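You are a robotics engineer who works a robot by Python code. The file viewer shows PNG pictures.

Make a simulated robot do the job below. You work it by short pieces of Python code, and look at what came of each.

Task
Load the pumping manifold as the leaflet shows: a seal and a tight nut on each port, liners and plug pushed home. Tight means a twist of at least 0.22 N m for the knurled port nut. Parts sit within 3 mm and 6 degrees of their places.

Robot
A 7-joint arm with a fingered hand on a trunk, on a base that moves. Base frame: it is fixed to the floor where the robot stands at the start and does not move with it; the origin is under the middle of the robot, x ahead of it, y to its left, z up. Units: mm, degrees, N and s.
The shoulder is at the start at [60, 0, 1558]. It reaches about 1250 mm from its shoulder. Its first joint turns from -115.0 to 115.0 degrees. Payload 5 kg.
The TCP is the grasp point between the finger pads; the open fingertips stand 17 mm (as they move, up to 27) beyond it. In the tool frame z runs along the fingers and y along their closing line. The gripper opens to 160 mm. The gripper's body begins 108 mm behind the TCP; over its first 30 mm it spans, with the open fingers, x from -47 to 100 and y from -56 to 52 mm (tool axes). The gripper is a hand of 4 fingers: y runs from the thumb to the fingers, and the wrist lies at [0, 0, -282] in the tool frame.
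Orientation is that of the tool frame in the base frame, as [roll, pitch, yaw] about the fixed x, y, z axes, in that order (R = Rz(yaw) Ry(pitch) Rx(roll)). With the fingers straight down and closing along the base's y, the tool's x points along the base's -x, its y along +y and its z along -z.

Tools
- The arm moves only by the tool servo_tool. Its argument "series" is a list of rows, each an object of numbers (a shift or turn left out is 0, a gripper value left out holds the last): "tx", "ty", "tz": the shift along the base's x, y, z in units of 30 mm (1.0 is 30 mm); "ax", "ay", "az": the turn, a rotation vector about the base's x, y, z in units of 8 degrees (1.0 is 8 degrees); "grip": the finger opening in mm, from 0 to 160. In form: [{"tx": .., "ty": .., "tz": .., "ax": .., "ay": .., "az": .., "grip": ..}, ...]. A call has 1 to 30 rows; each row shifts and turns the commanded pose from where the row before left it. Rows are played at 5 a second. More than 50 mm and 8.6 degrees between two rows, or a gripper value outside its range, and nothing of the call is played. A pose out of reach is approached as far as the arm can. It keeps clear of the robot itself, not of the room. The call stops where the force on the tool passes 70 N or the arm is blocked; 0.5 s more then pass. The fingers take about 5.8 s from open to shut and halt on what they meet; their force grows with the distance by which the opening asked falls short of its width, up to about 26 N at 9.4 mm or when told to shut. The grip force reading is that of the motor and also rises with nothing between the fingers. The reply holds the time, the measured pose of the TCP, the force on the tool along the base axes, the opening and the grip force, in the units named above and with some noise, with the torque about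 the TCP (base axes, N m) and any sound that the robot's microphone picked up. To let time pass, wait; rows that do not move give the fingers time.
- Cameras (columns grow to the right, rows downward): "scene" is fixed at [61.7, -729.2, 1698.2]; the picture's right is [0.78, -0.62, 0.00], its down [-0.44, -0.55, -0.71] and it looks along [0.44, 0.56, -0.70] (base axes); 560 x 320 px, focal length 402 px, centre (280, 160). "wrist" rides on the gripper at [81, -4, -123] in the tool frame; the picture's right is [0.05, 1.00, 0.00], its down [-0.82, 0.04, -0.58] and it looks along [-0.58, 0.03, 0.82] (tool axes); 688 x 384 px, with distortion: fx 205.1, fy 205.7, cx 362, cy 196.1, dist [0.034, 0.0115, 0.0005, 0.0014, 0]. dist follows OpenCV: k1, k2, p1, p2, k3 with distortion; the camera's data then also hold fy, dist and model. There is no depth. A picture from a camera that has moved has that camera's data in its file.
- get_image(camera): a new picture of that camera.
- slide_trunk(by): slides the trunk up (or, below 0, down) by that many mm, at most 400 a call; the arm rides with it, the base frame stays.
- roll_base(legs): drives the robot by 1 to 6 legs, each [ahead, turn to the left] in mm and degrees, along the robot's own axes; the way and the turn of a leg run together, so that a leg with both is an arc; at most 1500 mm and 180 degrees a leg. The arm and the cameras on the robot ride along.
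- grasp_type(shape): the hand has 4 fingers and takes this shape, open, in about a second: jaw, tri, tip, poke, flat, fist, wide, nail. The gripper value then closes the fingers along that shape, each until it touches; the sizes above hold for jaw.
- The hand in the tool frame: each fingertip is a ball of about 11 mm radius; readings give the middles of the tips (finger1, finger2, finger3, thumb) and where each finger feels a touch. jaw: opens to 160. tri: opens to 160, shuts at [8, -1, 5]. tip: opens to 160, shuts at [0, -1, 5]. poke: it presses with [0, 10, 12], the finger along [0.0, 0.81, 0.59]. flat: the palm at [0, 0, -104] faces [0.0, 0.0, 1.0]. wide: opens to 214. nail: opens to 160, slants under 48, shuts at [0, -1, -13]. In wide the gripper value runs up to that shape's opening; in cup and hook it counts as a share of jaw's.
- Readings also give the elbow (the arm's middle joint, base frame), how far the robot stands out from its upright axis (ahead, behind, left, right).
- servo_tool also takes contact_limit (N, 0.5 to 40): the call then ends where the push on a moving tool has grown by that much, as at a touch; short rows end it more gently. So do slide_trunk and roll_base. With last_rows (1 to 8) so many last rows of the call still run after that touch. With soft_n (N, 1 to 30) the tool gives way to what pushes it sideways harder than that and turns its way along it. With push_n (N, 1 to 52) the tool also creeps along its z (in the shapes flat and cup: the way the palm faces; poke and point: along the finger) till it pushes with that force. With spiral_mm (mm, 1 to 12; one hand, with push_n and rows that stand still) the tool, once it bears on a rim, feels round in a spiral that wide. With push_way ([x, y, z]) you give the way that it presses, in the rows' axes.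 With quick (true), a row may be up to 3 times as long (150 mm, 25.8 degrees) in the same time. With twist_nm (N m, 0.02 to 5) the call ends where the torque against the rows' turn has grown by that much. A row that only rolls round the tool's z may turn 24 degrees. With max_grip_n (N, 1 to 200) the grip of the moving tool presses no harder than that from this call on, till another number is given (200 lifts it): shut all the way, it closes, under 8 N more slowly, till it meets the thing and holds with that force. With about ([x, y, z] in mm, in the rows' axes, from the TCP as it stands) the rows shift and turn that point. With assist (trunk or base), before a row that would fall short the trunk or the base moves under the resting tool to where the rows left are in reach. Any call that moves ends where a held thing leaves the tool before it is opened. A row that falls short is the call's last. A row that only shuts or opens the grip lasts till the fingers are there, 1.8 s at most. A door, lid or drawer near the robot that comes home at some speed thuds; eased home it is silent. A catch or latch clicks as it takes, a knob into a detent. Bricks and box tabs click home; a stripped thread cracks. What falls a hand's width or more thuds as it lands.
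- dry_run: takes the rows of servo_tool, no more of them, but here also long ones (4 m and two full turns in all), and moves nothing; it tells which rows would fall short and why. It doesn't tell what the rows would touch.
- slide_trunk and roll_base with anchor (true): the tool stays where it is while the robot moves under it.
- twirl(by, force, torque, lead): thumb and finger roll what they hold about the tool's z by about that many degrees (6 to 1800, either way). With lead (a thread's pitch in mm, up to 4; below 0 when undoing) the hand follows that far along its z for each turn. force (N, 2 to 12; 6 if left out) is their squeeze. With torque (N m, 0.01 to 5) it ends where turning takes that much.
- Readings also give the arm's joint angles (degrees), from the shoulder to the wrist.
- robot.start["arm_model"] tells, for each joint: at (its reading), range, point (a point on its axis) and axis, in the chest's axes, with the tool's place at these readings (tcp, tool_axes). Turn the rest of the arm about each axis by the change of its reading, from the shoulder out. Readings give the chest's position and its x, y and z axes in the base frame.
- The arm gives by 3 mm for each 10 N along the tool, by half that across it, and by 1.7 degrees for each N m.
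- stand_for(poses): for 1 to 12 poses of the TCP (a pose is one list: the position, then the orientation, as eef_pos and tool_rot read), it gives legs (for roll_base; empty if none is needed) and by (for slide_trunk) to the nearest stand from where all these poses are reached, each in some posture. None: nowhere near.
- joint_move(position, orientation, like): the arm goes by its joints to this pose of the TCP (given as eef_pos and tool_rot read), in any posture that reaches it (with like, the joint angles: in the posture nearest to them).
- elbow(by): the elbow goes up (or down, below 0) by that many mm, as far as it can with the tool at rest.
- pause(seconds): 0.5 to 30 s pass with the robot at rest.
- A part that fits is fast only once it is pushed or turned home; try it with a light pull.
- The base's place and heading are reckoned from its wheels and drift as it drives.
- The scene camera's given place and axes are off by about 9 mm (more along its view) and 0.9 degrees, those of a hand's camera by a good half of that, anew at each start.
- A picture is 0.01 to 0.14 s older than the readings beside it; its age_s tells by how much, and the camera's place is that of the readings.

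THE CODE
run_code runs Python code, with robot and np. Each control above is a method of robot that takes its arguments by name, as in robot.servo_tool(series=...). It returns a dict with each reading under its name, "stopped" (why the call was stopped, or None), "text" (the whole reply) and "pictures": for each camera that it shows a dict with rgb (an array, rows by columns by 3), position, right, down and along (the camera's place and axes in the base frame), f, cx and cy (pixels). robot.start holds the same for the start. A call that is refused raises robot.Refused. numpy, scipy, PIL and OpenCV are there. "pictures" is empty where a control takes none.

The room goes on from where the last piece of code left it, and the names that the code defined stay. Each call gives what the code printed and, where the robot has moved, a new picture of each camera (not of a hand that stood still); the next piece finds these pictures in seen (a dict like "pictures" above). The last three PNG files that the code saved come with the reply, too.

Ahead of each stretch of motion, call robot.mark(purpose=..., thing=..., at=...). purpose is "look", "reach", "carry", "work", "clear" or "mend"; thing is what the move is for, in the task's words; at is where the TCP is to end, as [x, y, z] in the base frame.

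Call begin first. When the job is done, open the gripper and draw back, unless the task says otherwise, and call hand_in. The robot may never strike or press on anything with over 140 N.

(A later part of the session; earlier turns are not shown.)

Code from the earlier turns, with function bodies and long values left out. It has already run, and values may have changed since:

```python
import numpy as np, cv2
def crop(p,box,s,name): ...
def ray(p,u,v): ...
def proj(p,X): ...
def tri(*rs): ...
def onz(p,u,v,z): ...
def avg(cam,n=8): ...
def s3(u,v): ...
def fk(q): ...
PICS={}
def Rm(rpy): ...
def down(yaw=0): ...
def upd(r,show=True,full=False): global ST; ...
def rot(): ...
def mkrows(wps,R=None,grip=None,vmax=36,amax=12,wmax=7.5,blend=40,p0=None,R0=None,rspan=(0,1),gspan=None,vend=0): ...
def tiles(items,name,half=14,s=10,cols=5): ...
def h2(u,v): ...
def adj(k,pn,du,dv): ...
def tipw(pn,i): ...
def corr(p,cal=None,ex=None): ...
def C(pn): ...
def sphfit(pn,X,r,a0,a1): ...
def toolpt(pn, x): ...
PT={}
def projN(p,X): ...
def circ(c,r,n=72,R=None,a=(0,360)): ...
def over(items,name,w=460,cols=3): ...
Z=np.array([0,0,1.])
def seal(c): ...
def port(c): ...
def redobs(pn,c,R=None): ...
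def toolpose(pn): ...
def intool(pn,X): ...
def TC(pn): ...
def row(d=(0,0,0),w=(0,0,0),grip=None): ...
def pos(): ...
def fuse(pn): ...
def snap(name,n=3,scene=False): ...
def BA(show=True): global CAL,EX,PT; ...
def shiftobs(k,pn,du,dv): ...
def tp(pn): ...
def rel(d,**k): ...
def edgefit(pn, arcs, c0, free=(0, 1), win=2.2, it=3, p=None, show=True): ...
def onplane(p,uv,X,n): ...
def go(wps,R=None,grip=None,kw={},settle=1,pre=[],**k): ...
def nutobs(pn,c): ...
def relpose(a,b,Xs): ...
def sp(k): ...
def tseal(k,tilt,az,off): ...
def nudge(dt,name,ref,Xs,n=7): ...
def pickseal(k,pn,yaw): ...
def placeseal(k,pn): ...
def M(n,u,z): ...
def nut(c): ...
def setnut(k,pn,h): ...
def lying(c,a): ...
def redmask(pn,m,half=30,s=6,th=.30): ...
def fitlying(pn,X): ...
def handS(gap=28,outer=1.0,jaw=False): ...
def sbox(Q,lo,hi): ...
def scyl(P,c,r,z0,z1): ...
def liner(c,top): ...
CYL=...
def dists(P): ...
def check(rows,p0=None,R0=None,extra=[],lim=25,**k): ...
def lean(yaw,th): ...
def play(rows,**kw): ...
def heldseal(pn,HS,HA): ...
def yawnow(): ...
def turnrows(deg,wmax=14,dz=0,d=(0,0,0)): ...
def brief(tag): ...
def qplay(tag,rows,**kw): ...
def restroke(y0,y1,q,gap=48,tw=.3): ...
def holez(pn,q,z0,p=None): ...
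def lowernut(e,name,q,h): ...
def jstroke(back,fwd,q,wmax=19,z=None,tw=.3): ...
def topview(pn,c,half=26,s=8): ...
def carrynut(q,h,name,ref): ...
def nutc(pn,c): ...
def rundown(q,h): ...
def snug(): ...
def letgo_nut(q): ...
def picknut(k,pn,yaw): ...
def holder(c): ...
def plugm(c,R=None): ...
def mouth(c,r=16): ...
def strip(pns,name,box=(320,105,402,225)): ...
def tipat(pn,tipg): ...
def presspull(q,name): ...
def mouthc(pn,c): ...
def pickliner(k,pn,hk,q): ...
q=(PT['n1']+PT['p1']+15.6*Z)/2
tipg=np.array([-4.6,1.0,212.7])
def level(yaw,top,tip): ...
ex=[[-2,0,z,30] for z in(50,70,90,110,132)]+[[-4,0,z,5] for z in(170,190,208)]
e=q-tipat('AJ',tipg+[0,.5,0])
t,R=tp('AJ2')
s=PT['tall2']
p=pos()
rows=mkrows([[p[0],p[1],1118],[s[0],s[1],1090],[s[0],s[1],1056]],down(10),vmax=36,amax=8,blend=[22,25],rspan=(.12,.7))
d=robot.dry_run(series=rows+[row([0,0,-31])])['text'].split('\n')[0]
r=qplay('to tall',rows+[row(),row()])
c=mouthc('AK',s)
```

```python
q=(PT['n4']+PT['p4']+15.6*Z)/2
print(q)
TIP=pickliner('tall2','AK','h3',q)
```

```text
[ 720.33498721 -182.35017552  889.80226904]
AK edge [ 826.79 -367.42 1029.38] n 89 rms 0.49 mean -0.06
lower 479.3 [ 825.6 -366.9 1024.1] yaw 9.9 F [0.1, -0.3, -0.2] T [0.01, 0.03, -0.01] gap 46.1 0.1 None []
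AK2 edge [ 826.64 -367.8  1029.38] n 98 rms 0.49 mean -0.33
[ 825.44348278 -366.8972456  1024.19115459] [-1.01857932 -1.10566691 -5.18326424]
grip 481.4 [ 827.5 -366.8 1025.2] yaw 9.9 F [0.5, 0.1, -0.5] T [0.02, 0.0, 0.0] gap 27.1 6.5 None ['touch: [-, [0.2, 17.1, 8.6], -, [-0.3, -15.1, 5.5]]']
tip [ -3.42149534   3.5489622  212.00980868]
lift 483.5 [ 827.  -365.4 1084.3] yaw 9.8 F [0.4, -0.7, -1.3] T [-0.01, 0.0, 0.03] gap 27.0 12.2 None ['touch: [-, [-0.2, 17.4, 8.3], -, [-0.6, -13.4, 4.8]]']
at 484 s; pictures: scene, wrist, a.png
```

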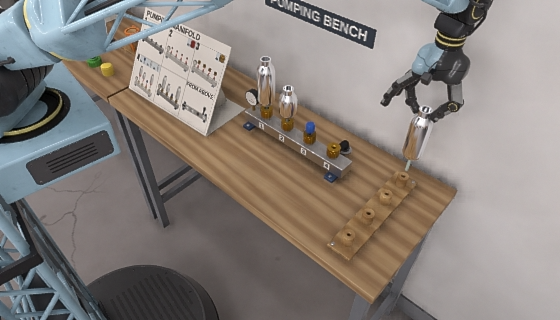

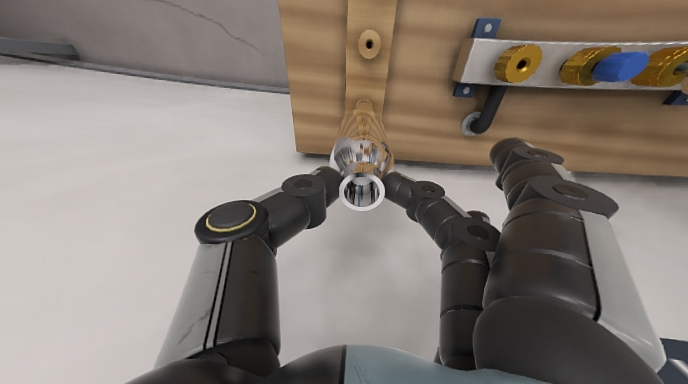

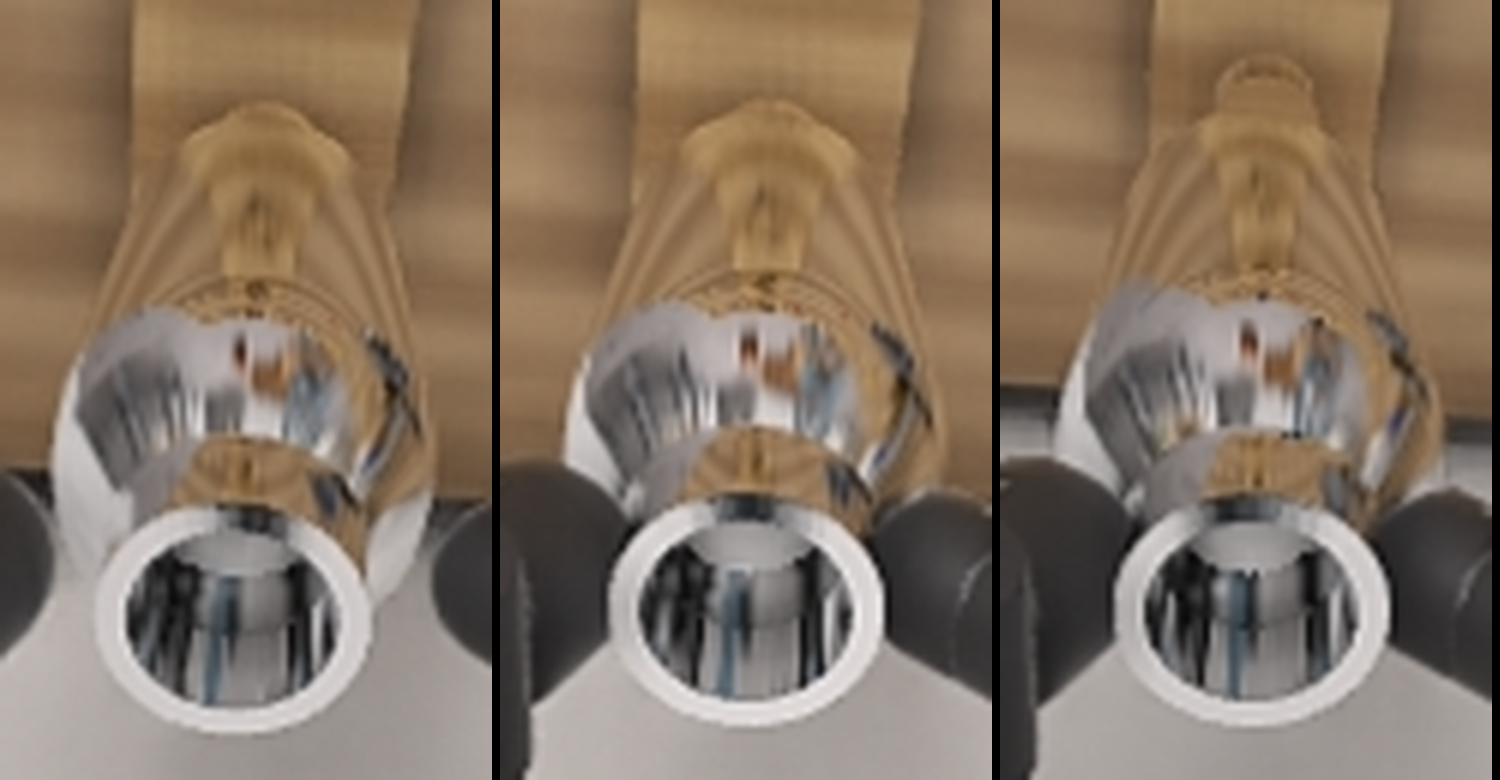

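```python
tipg1=tipg.copy()
tipg=TIP+[1,-2.5,1]
t,R=tp('AK4'); top=R.inv().apply(mouthc('AK4',t+R.apply([-1,.5,-4.3]))-t);print(top,tipg)
def stem(pn,tg):
    a=tipat(pn,tg);return [(a,5),(a+30*Z,5)]
over([('AK4s',stem('AK4',tipg)+[(PT['h3'],16),(PT['h3'],5.5)],22),('AI4s',stem('AI4',tipg1)+[(PT['h2'],16),(PT['h2'],5.5)],22)],'a.png',w=640)
crop(PICS['AK4s'],(385,135,435,195),14,'b.png')
strip(('AI3','AI4','AK4'),'c.png',box=(320,90,402,220))
```

```text
AK4 edge [ 827.09 -364.31 1088.8 ] n 95 rms 0.37 mean -0.34
[-0.41069117  1.03309384 -4.30018452] [ -2.42149534   1.0489622  213.00980868]
at 484 s; pictures: a.png, b.png, c.png
```

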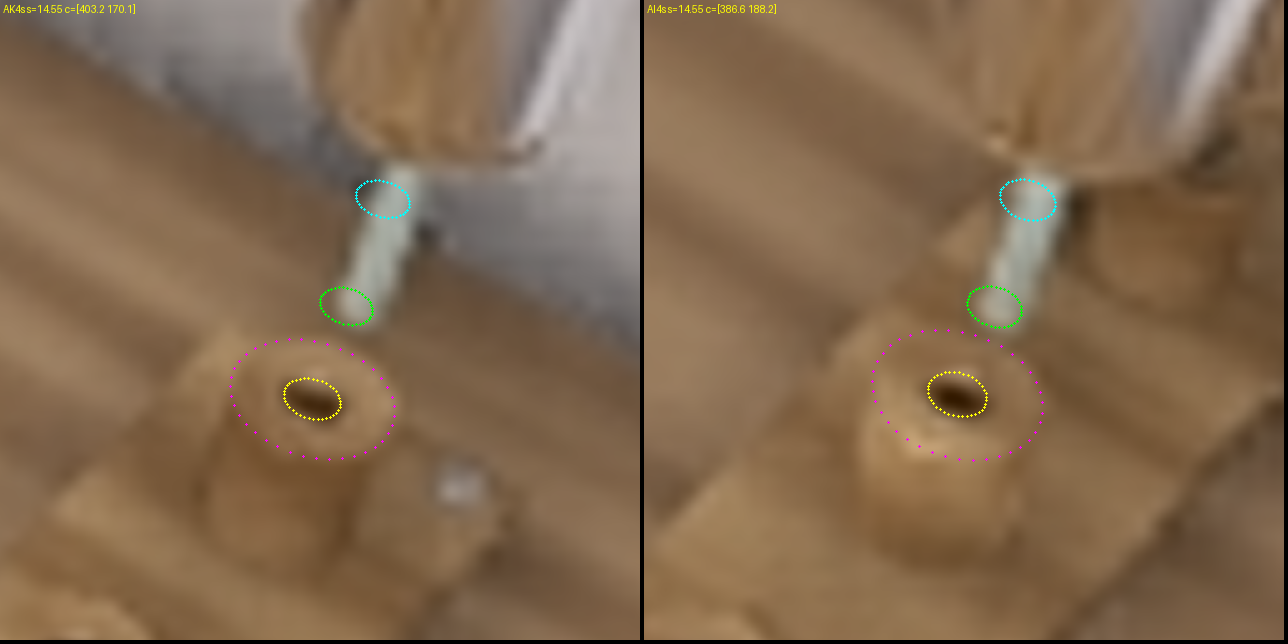

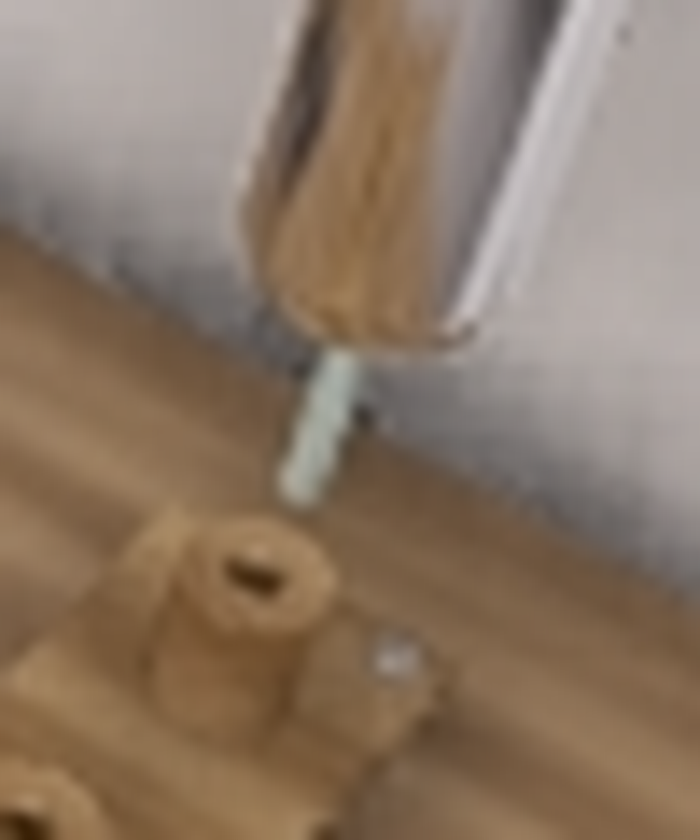

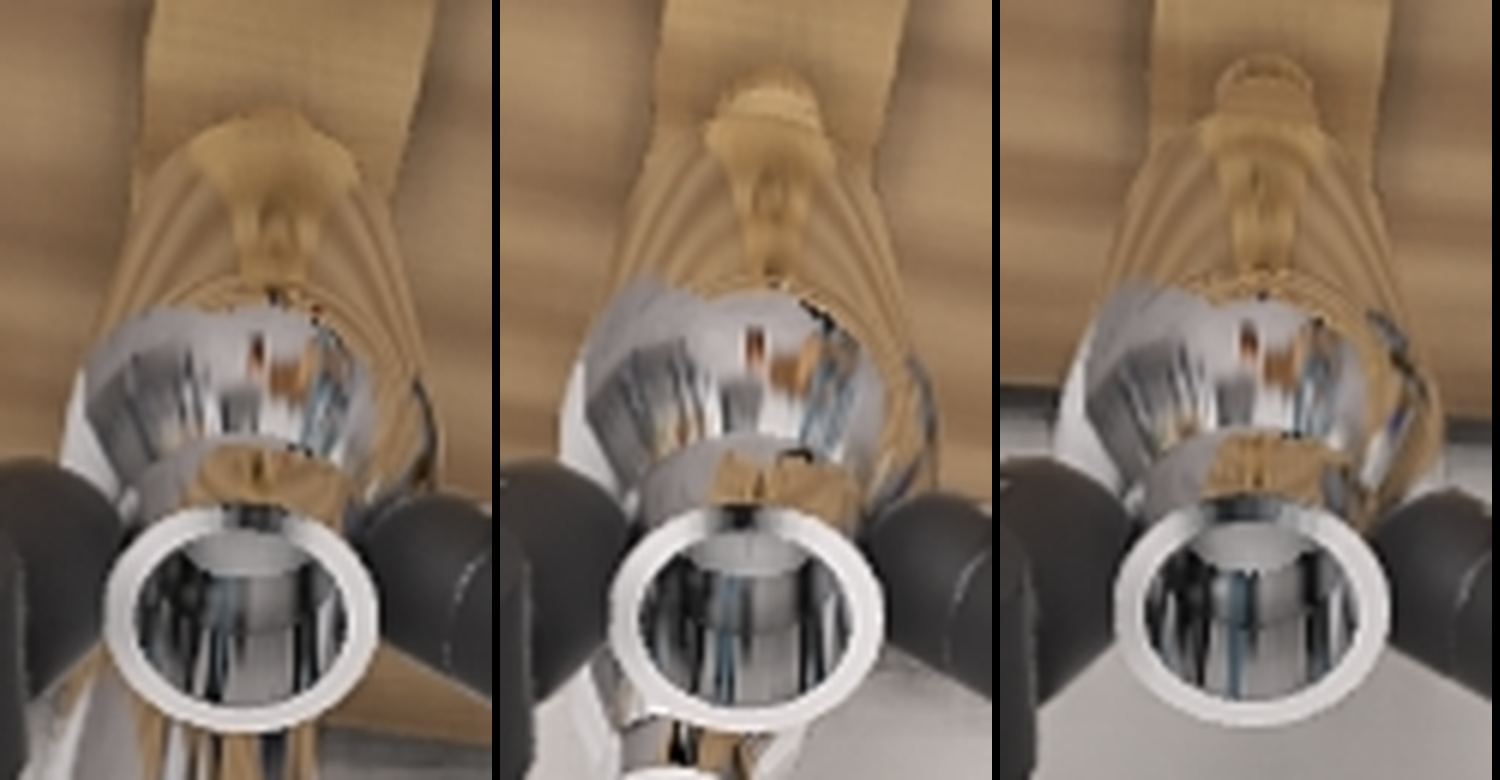

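```python
tipg=TIP+[1,-2.5,1]+np.array([-.66,-.75,0])
Rf=level(-45,top,tipg); o=q-Rf.apply(tipg);print(o)
p=pos()
rows=mkrows([[p[0]-14,p[1]+20,1132],o+30*Z,o+14*Z],Rf,vmax=28,amax=5,wmax=6,blend=[25,30],rspan=(.12,.95))+[row(),row()]
check(rows,gap=32,outer=0,extra=ex,lim=60)
print(robot.dry_run(series=rows)['text'])
```

```text
[ 719.28694909 -182.74258602 1102.83163607]
19 {'wall': (30.3, 'wrist', 0), 'p4': (14.3, 'held', 18), 'manifold': (55.3, 'held', 18)}
every row is in reach
fingertips at the last pose, as now bent (base frame): [[764.0, -97.0, 1114.0], [736.0, -168.0, 1111.0], [807.0, -139.0, 1112.0], [702.0, -202.0, 1113.0]]
at 484 s; pictures: scene, wrist
```

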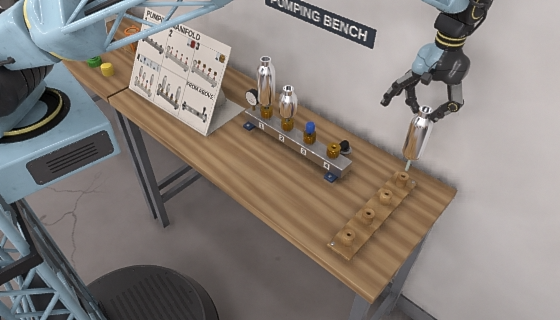

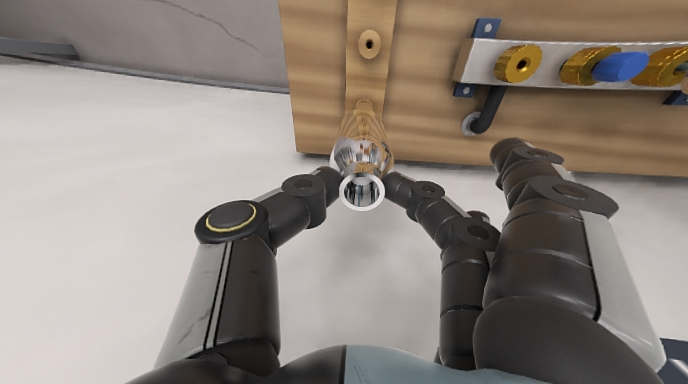

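```python
r=qplay('carry',rows)
snap('AL',n=8,scene=True)
t,R=tp('AL');print(tipat('AL',tipg)-q, R.inv().apply(mouthc('AL',t+R.apply(top))-t))
q1=(PT['n1']+PT['p1']+15.6*Z)/2
over([('ALs',stem('AL',tipg)+[(q,19),(q,5.5)],22),('AJs',stem('AJ',tipg1)+[(q1,19),(q1,5.5)],22)],'a.png',w=640)
crop(PICS['ALs'],(310,110,360,170),14,'b.png')
strip(('AK4','AL','AJ'),'c.png',box=(320,90,402,220))
```

```text
carry 487.4 [ 719.3 -185.  1119. ] yaw -45.0 F [-0.1, -0.2, -1.2] T [0.0, -0.03, 0.04] gap 27.0 11.7 None ['touch: [-, [-0.1, 17.5, 8.1], -, [-0.3, -14.9, 4.8]]']
AL edge [ 719.85 -184.17 1123.2 ] n 96 rms 0.43 mean -0.31
[-1.11171517 -2.16152558 16.07113221] [-0.30043823  1.08092178 -4.29865121]
at 487 s; pictures: scene, wrist, a.png, b.png, c.png
```

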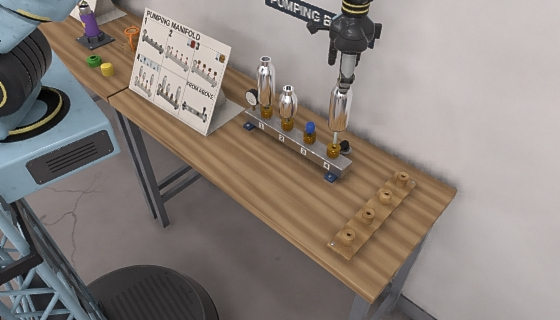

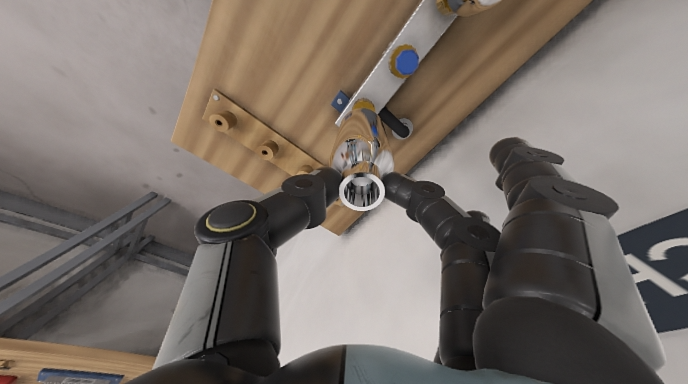

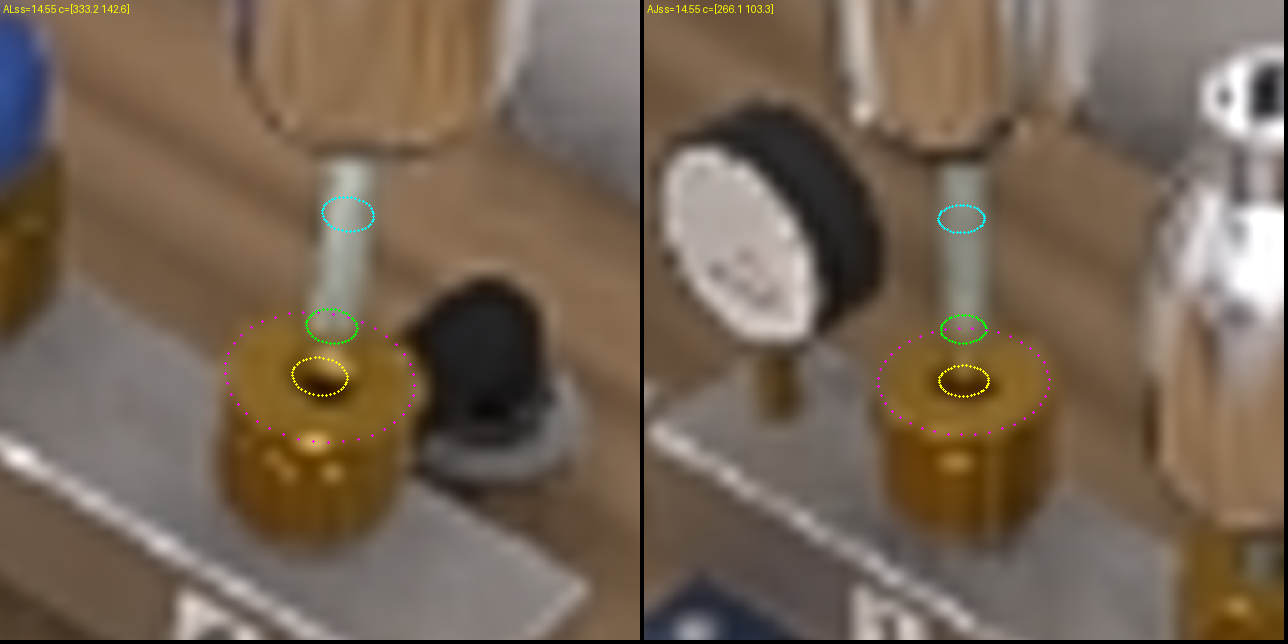

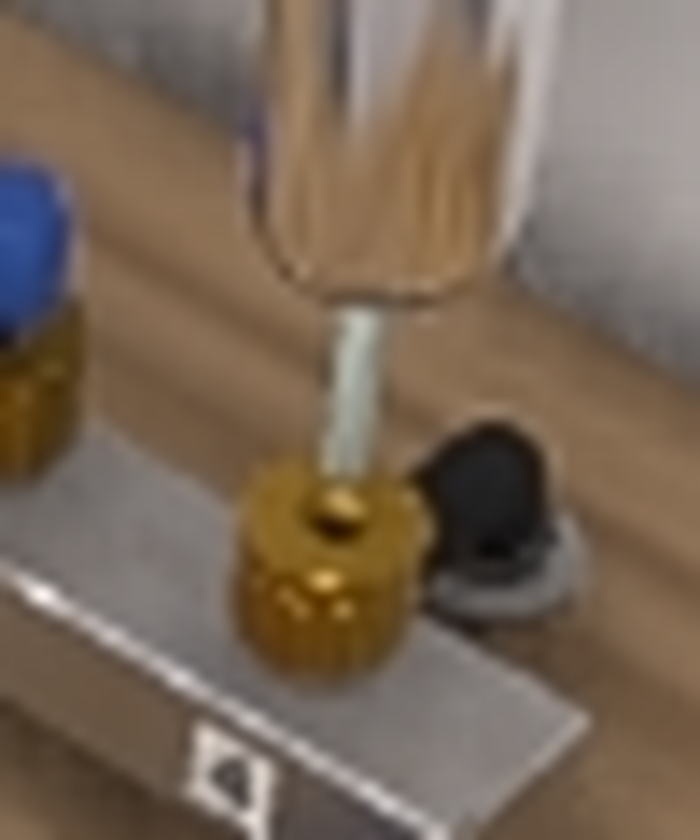

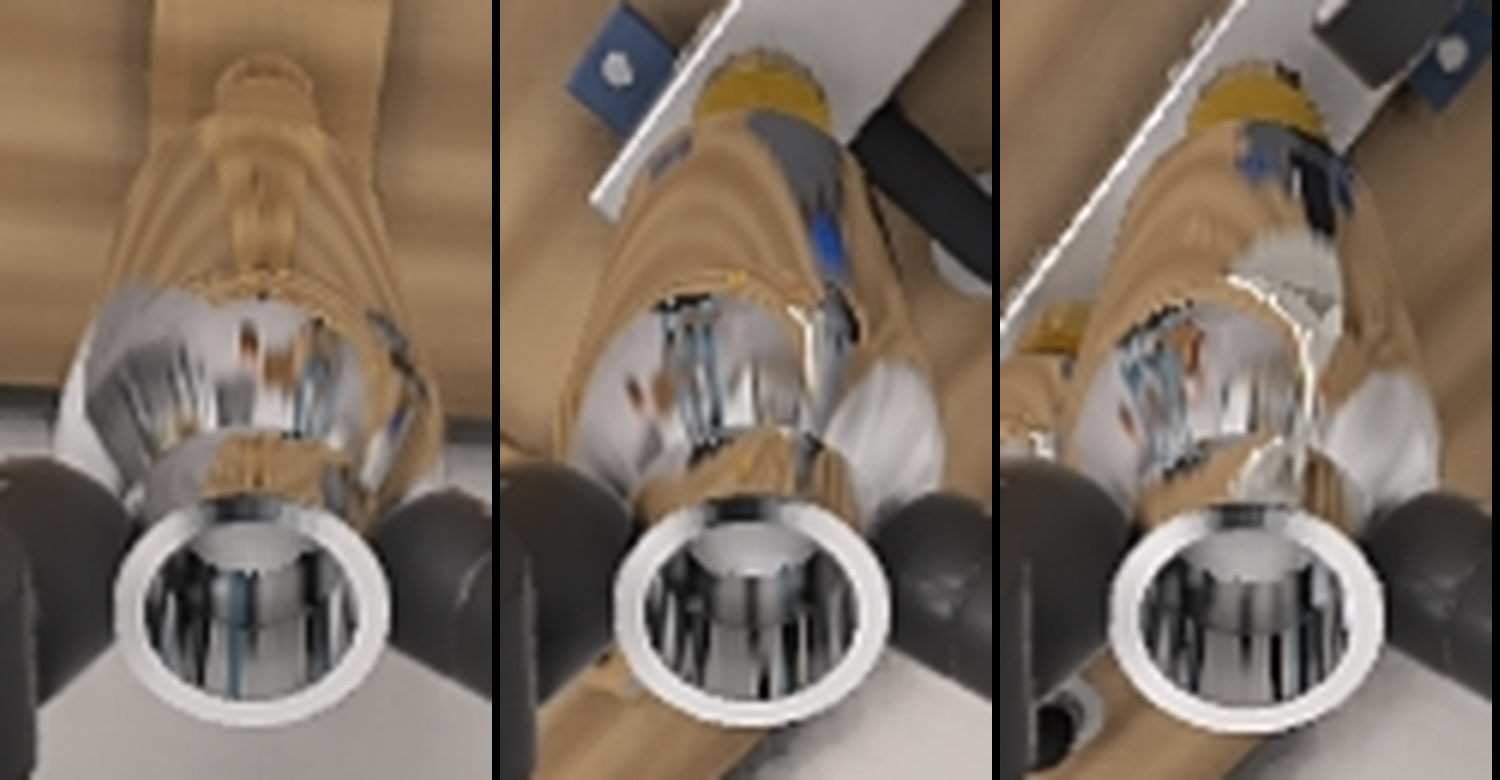

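```python
def body(pn,tg,tp_):
    t,R=tp(pn);a=t+R.apply(tg);b=t+R.apply(tp_);u=(b-a)/np.linalg.norm(b-a)
    return [(a+u*62,30)]
print(tipat('AJ',tipg1)-q1)
over([('AL',body('AL',tipg,top)+[(q,19)],24),('AJ',body('AJ',tipg1,np.array([-1.5,.44,-4.3]))+[(q1,19)],24)],'a.png',w=640)
```

```text
[ 0.12832402 -0.07955528 14.41867989]
at 487 s; pictures: a.png
```

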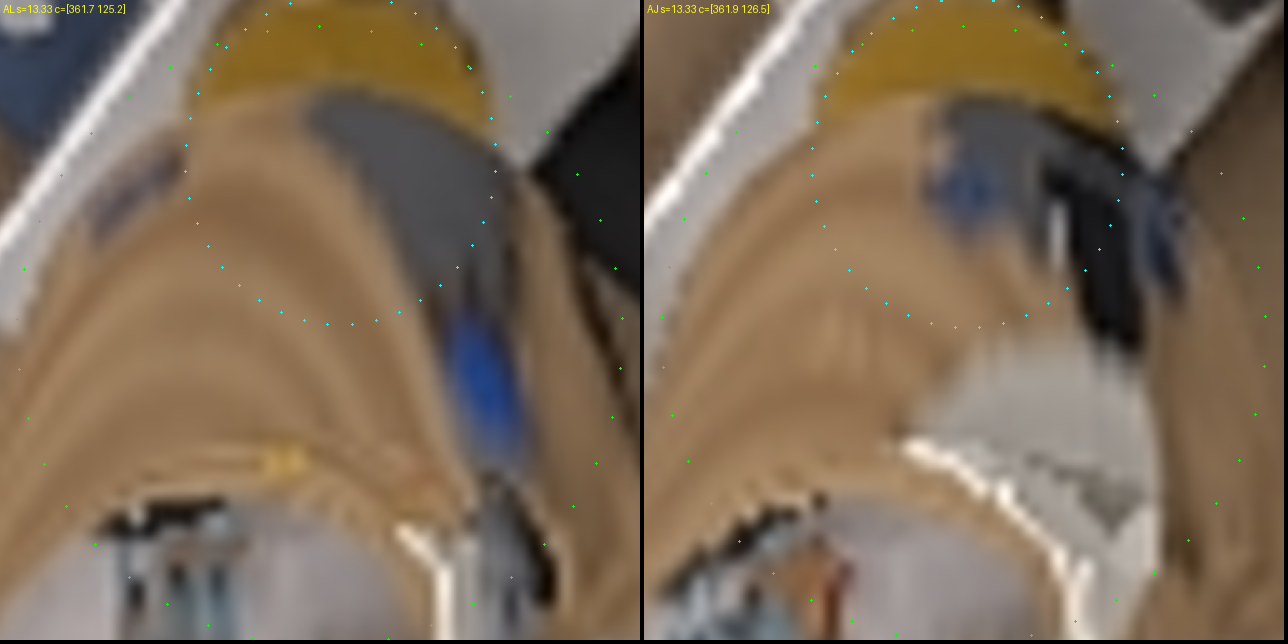

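```python
e=q-tipat('AL',tipg)
rows=rel([e[0],e[1],e[2]+4],vmax=3,amax=3,vend=2)+[row([0,0,-2])]*6+[row([0,0,-2.5])]*15
r=qplay('lower',rows,contact_limit=2.2)
snap('AL2',scene=True);print(tipat('AL2',tipg)-q);print(r['text'])
```

```text
lower 492.7 [ 720.1 -183.2 1063.8] yaw -45.0 F [-1.4, -0.3, -2.3] T [0.04, 0.02, 0.0] gap 26.5 12.2 stopped in row 24: the force on the tool changed by as much as was asked; the commanded pose now lies on the row's line, as far along as the tool got ['touch: [-, [-0.2, 16.9, 8.0], -, [-0.2, -15.4, 5.0]]', 'heard: snap']
[  0.29733597  -0.24959745 -38.723331  ]
t: 492.7
eef_pos: [720.8, -183.0, 1063.3]
tool_rot: [179.9, -0.7, 135.0]
force: [-1.4, -0.3, -2.3]
ft_torque: [0.04, 0.02, 0.0]
finger_gap: 26.5
grasp_force: 12.2
shape: tip
fingertips: [[29.3, 95.1, 4.4], [0.1, 24.6, 6.3], [-29.6, 94.5, 5.4], [-0.3, -24.0, 4.3]]
touch: [-, [-0.2, 16.9, 8.0], -, [-0.2, -15.4, 5.0]]
joint angles: [36.4, 45.9, 28.8, 99.3, -29.5, 43.3, -37.9]
elbow: [382.3, -211.5, 1662.7]
joints allow a turn about the tool's z of: [280.0, -160.0]
trunk travel left (down, up): [-693.0, 297.0]
robot x, y, heading: [-1.3, -2.3, -0.1]
stands out: [825.0, 310.0, 350.0, 350.0]
chest position: [0.2, -1.0, 1338.2]
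chest axes: [[1.0, 0.0, -0.0001], [0.0, 1.0, 0.0001], [0.0001, -0.0001, 1.0]]
heard: snap
stopped in row 24: the force on the tool changed by as much as was asked; the commanded pose now lies on the row's line, as far along as the tool got
at 493 s; pictures: scene, wrist
```

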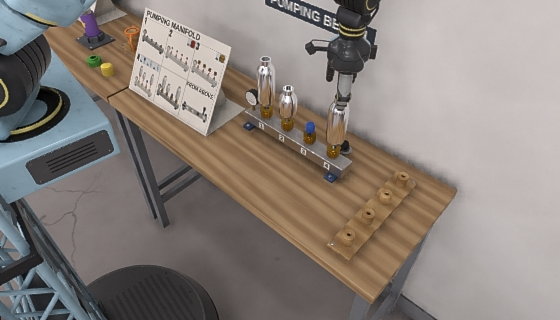

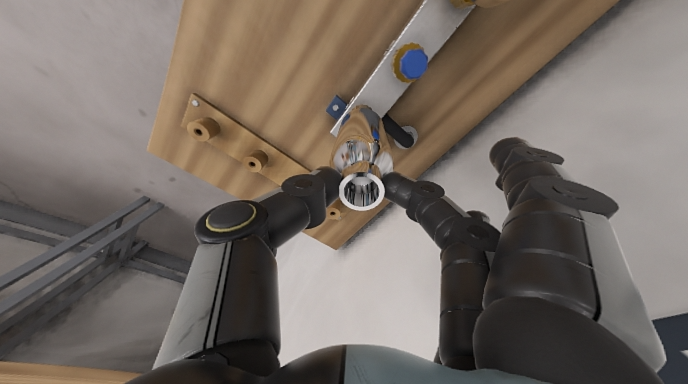

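```python
presspull(q,'AL3')
t,R=tp('AL3');print(tipat('AL3',tipg)-q, mouthc('AL3',t+R.apply(top)))
t,R=tp('AL2');print(mouthc('AL2',t+R.apply(top)))
```

```text
press 494.6 [ 720.1 -183.9 1064.1] yaw -44.9 F [-0.4, 0.2, 1.8] T [0.05, -0.05, -0.01] gap 26.6 12.3 stopped in row 7: the force on the tool changed by as much as was asked; the commanded pose now lies on the row's line, as far along as the tool got ['touch: [-, [-0.1, 17.4, 8.6], -, [0.8, -15.0, 4.6]]']
pull 495.6 [ 720.3 -183.3 1064.4] yaw -44.8 F [-0.4, -0.8, -4.4] T [0.01, 0.02, -0.01] gap 26.4 12.6 None ['touch: [-, [0.4, 16.6, 7.2], -, [0.0, -14.3, 5.5]]']
[0.0, -0.87, -4.91]
AL3 edge [ 720.73 -182.26 1068.88] n 97 rms 0.41 mean -0.26
[  0.34694305   0.04317528 -38.24962387] [ 720.73173701 -182.25905348 1068.87965462]
AL2 edge [ 720.76 -182.31 1068.41] n 99 rms 0.5 mean -0.3
[ 720.76046759 -182.31105928 1068.40593395]
at 496 s; pictures: scene, wrist
```

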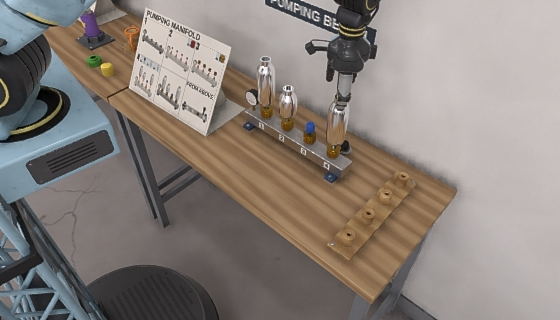

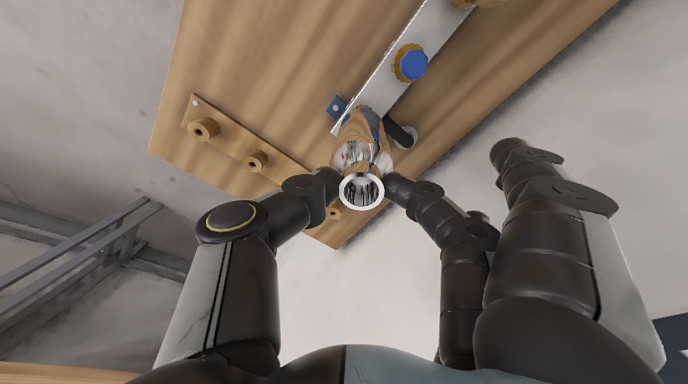

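```python
p=pos();end=np.array([630,-200,1190.])
CYL['p4']=CYL['p4'][:1]+[(PT['p4'],30,905,1040),(PT['p4'],17,1040,1069)]
robot.mark(purpose='clear',thing='liner',at=end.tolist())
r=qplay('open',[row([0,0,-1.2]),row(grip=46)])
assert r['finger_gap']>40
p=pos()
rows=mkrows([[p[0],p[1],1150],end],grip=70,gspan=.25,vmax=28,amax=6,blend=35)
check(rows,gap=46,outer=0,lim=40)
r=qplay('clear',rows+[row(grip=70)])
snap('AM',n=8,scene=True)
crop(PICS['AMs'],(230,40,370,190),7,'a.png')
crop(PICS['AM'],(250,0,600,260),3,'b.png')
crop(PICS['AMs'],(120,0,240,140),8,'c.png')
```

```text
open 497.5 [ 719.8 -183.3 1065.6] yaw -44.8 F [-0.7, 0.1, 0.1] T [0.0, 0.03, 0.01] gap 45.7 0.0 None []
11 {'p4': (4.9, 'mid', 1)}
clear 500.1 [ 630.8 -200.3 1189.1] yaw -44.9 F [-0.5, -0.3, 0.2] T [0.0, -0.01, 0.01] gap 69.6 0.2 None []
at 500 s; pictures: scene, wrist, a.png, b.png, c.png
```

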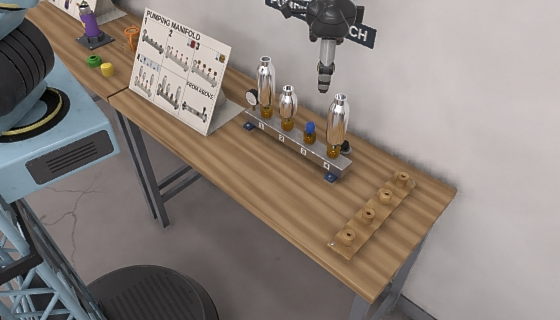

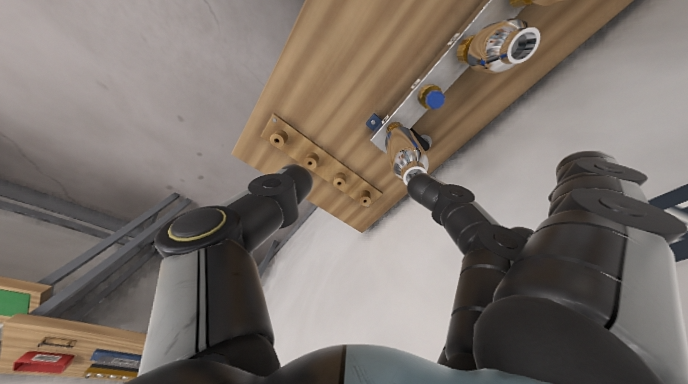

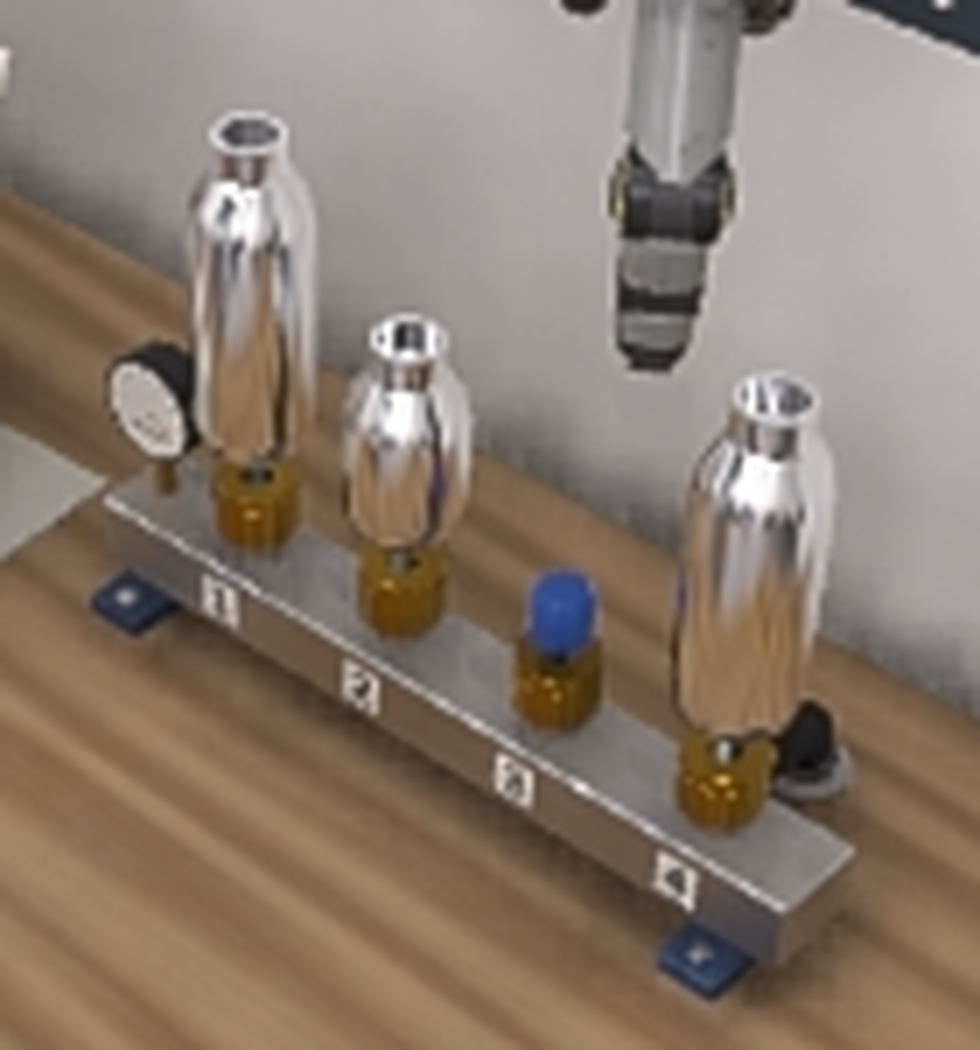

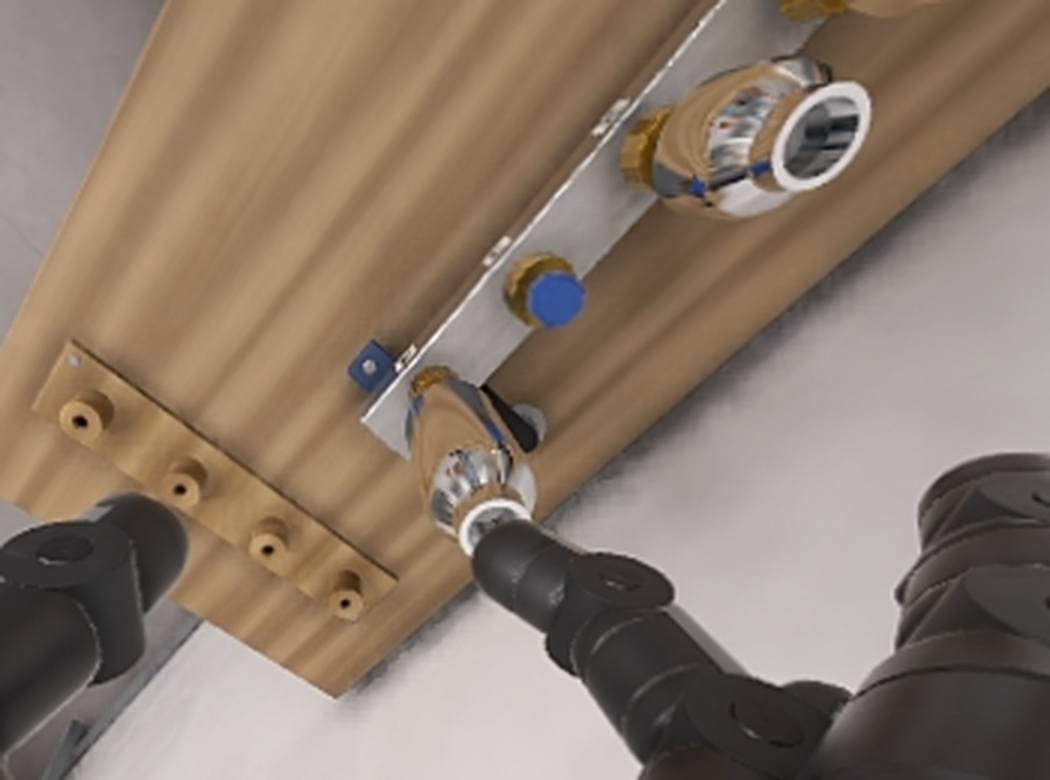

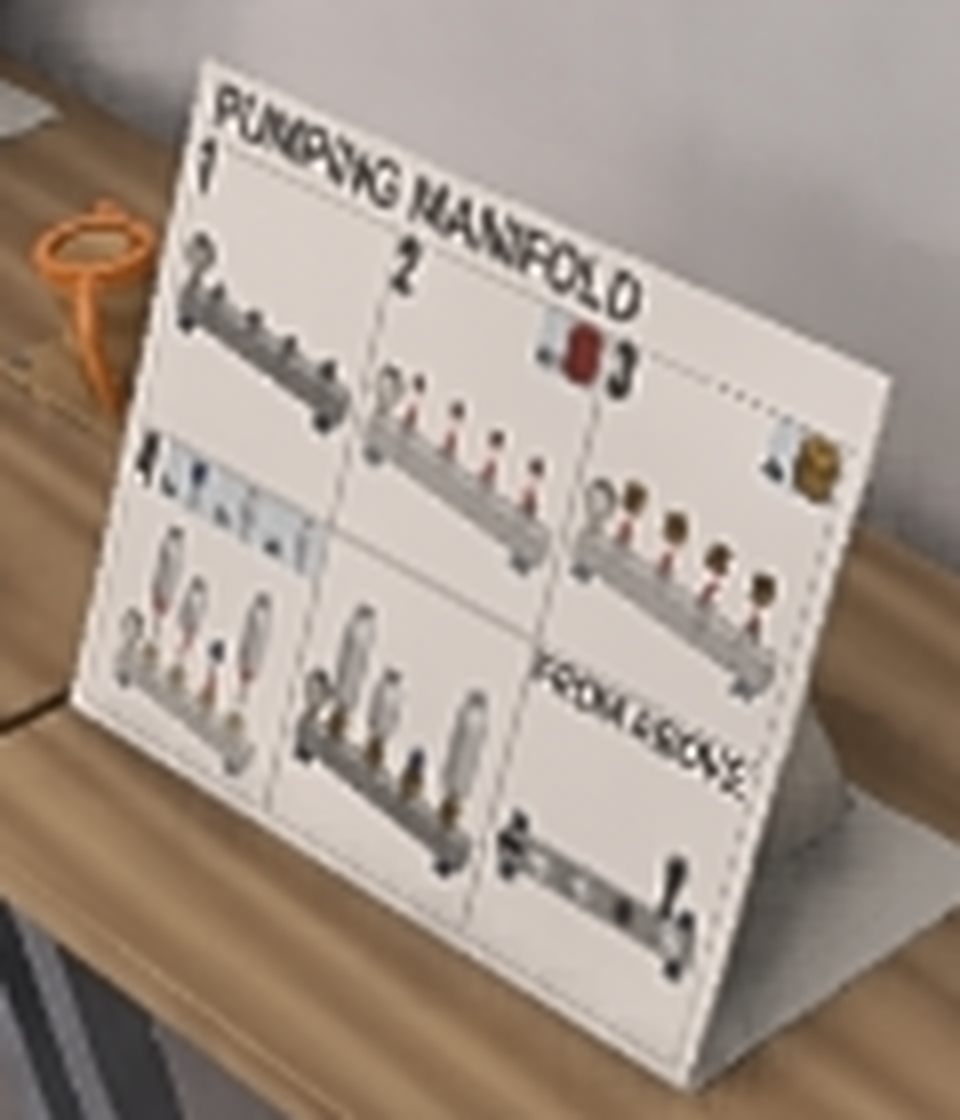

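```python
def at(k,z): a=(PT['n%d'%k]+PT['p%d'%k])/2;return np.array([a[0],a[1],z])
over([('AMs',mouth(at(1,1069)),14),('AMs',mouth(at(2,1009)),14),('AMs',mouth(at(4,1069)),14),('AM',mouth(at(2,1009)),30),('AM',[(at(3,926),13)],24),('AM',mouth(at(4,1069)),24)],'a.png',w=400)
```

```text
at 500 s; pictures: a.png
```

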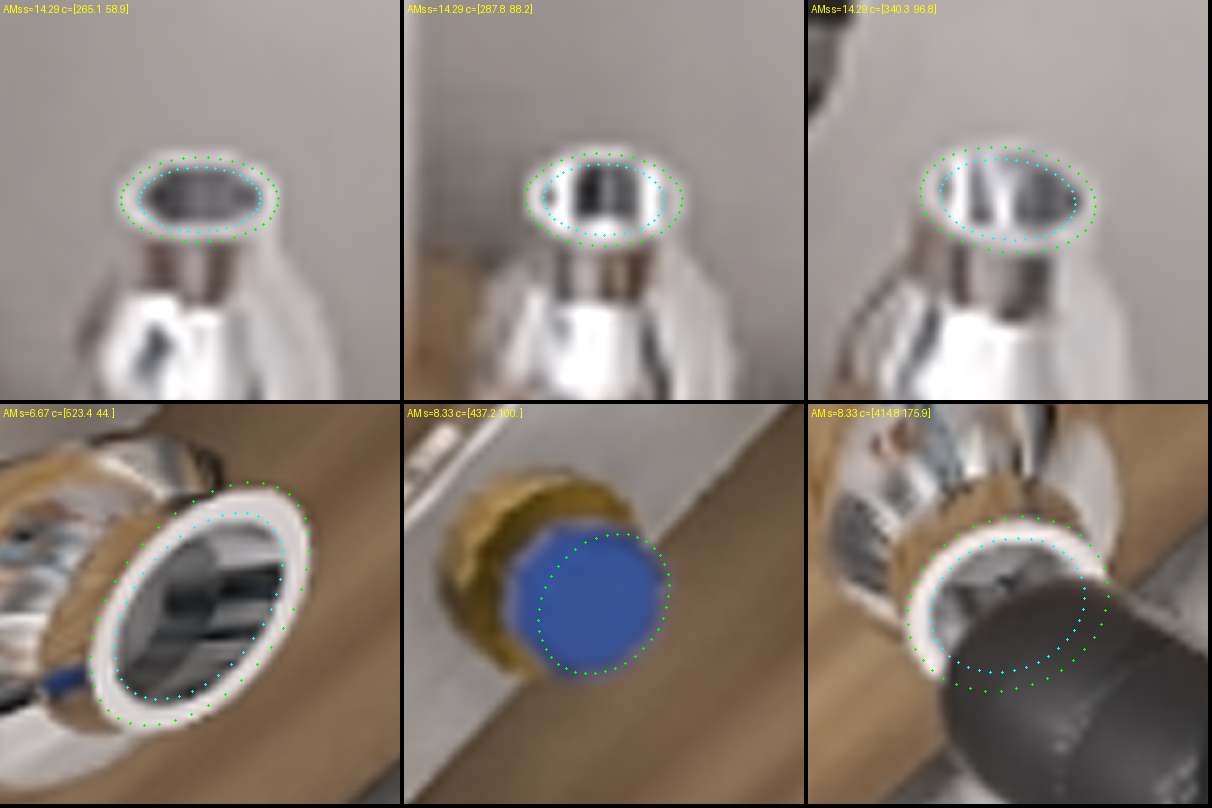

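Request:
hand_in()

```text
Handed in.
```

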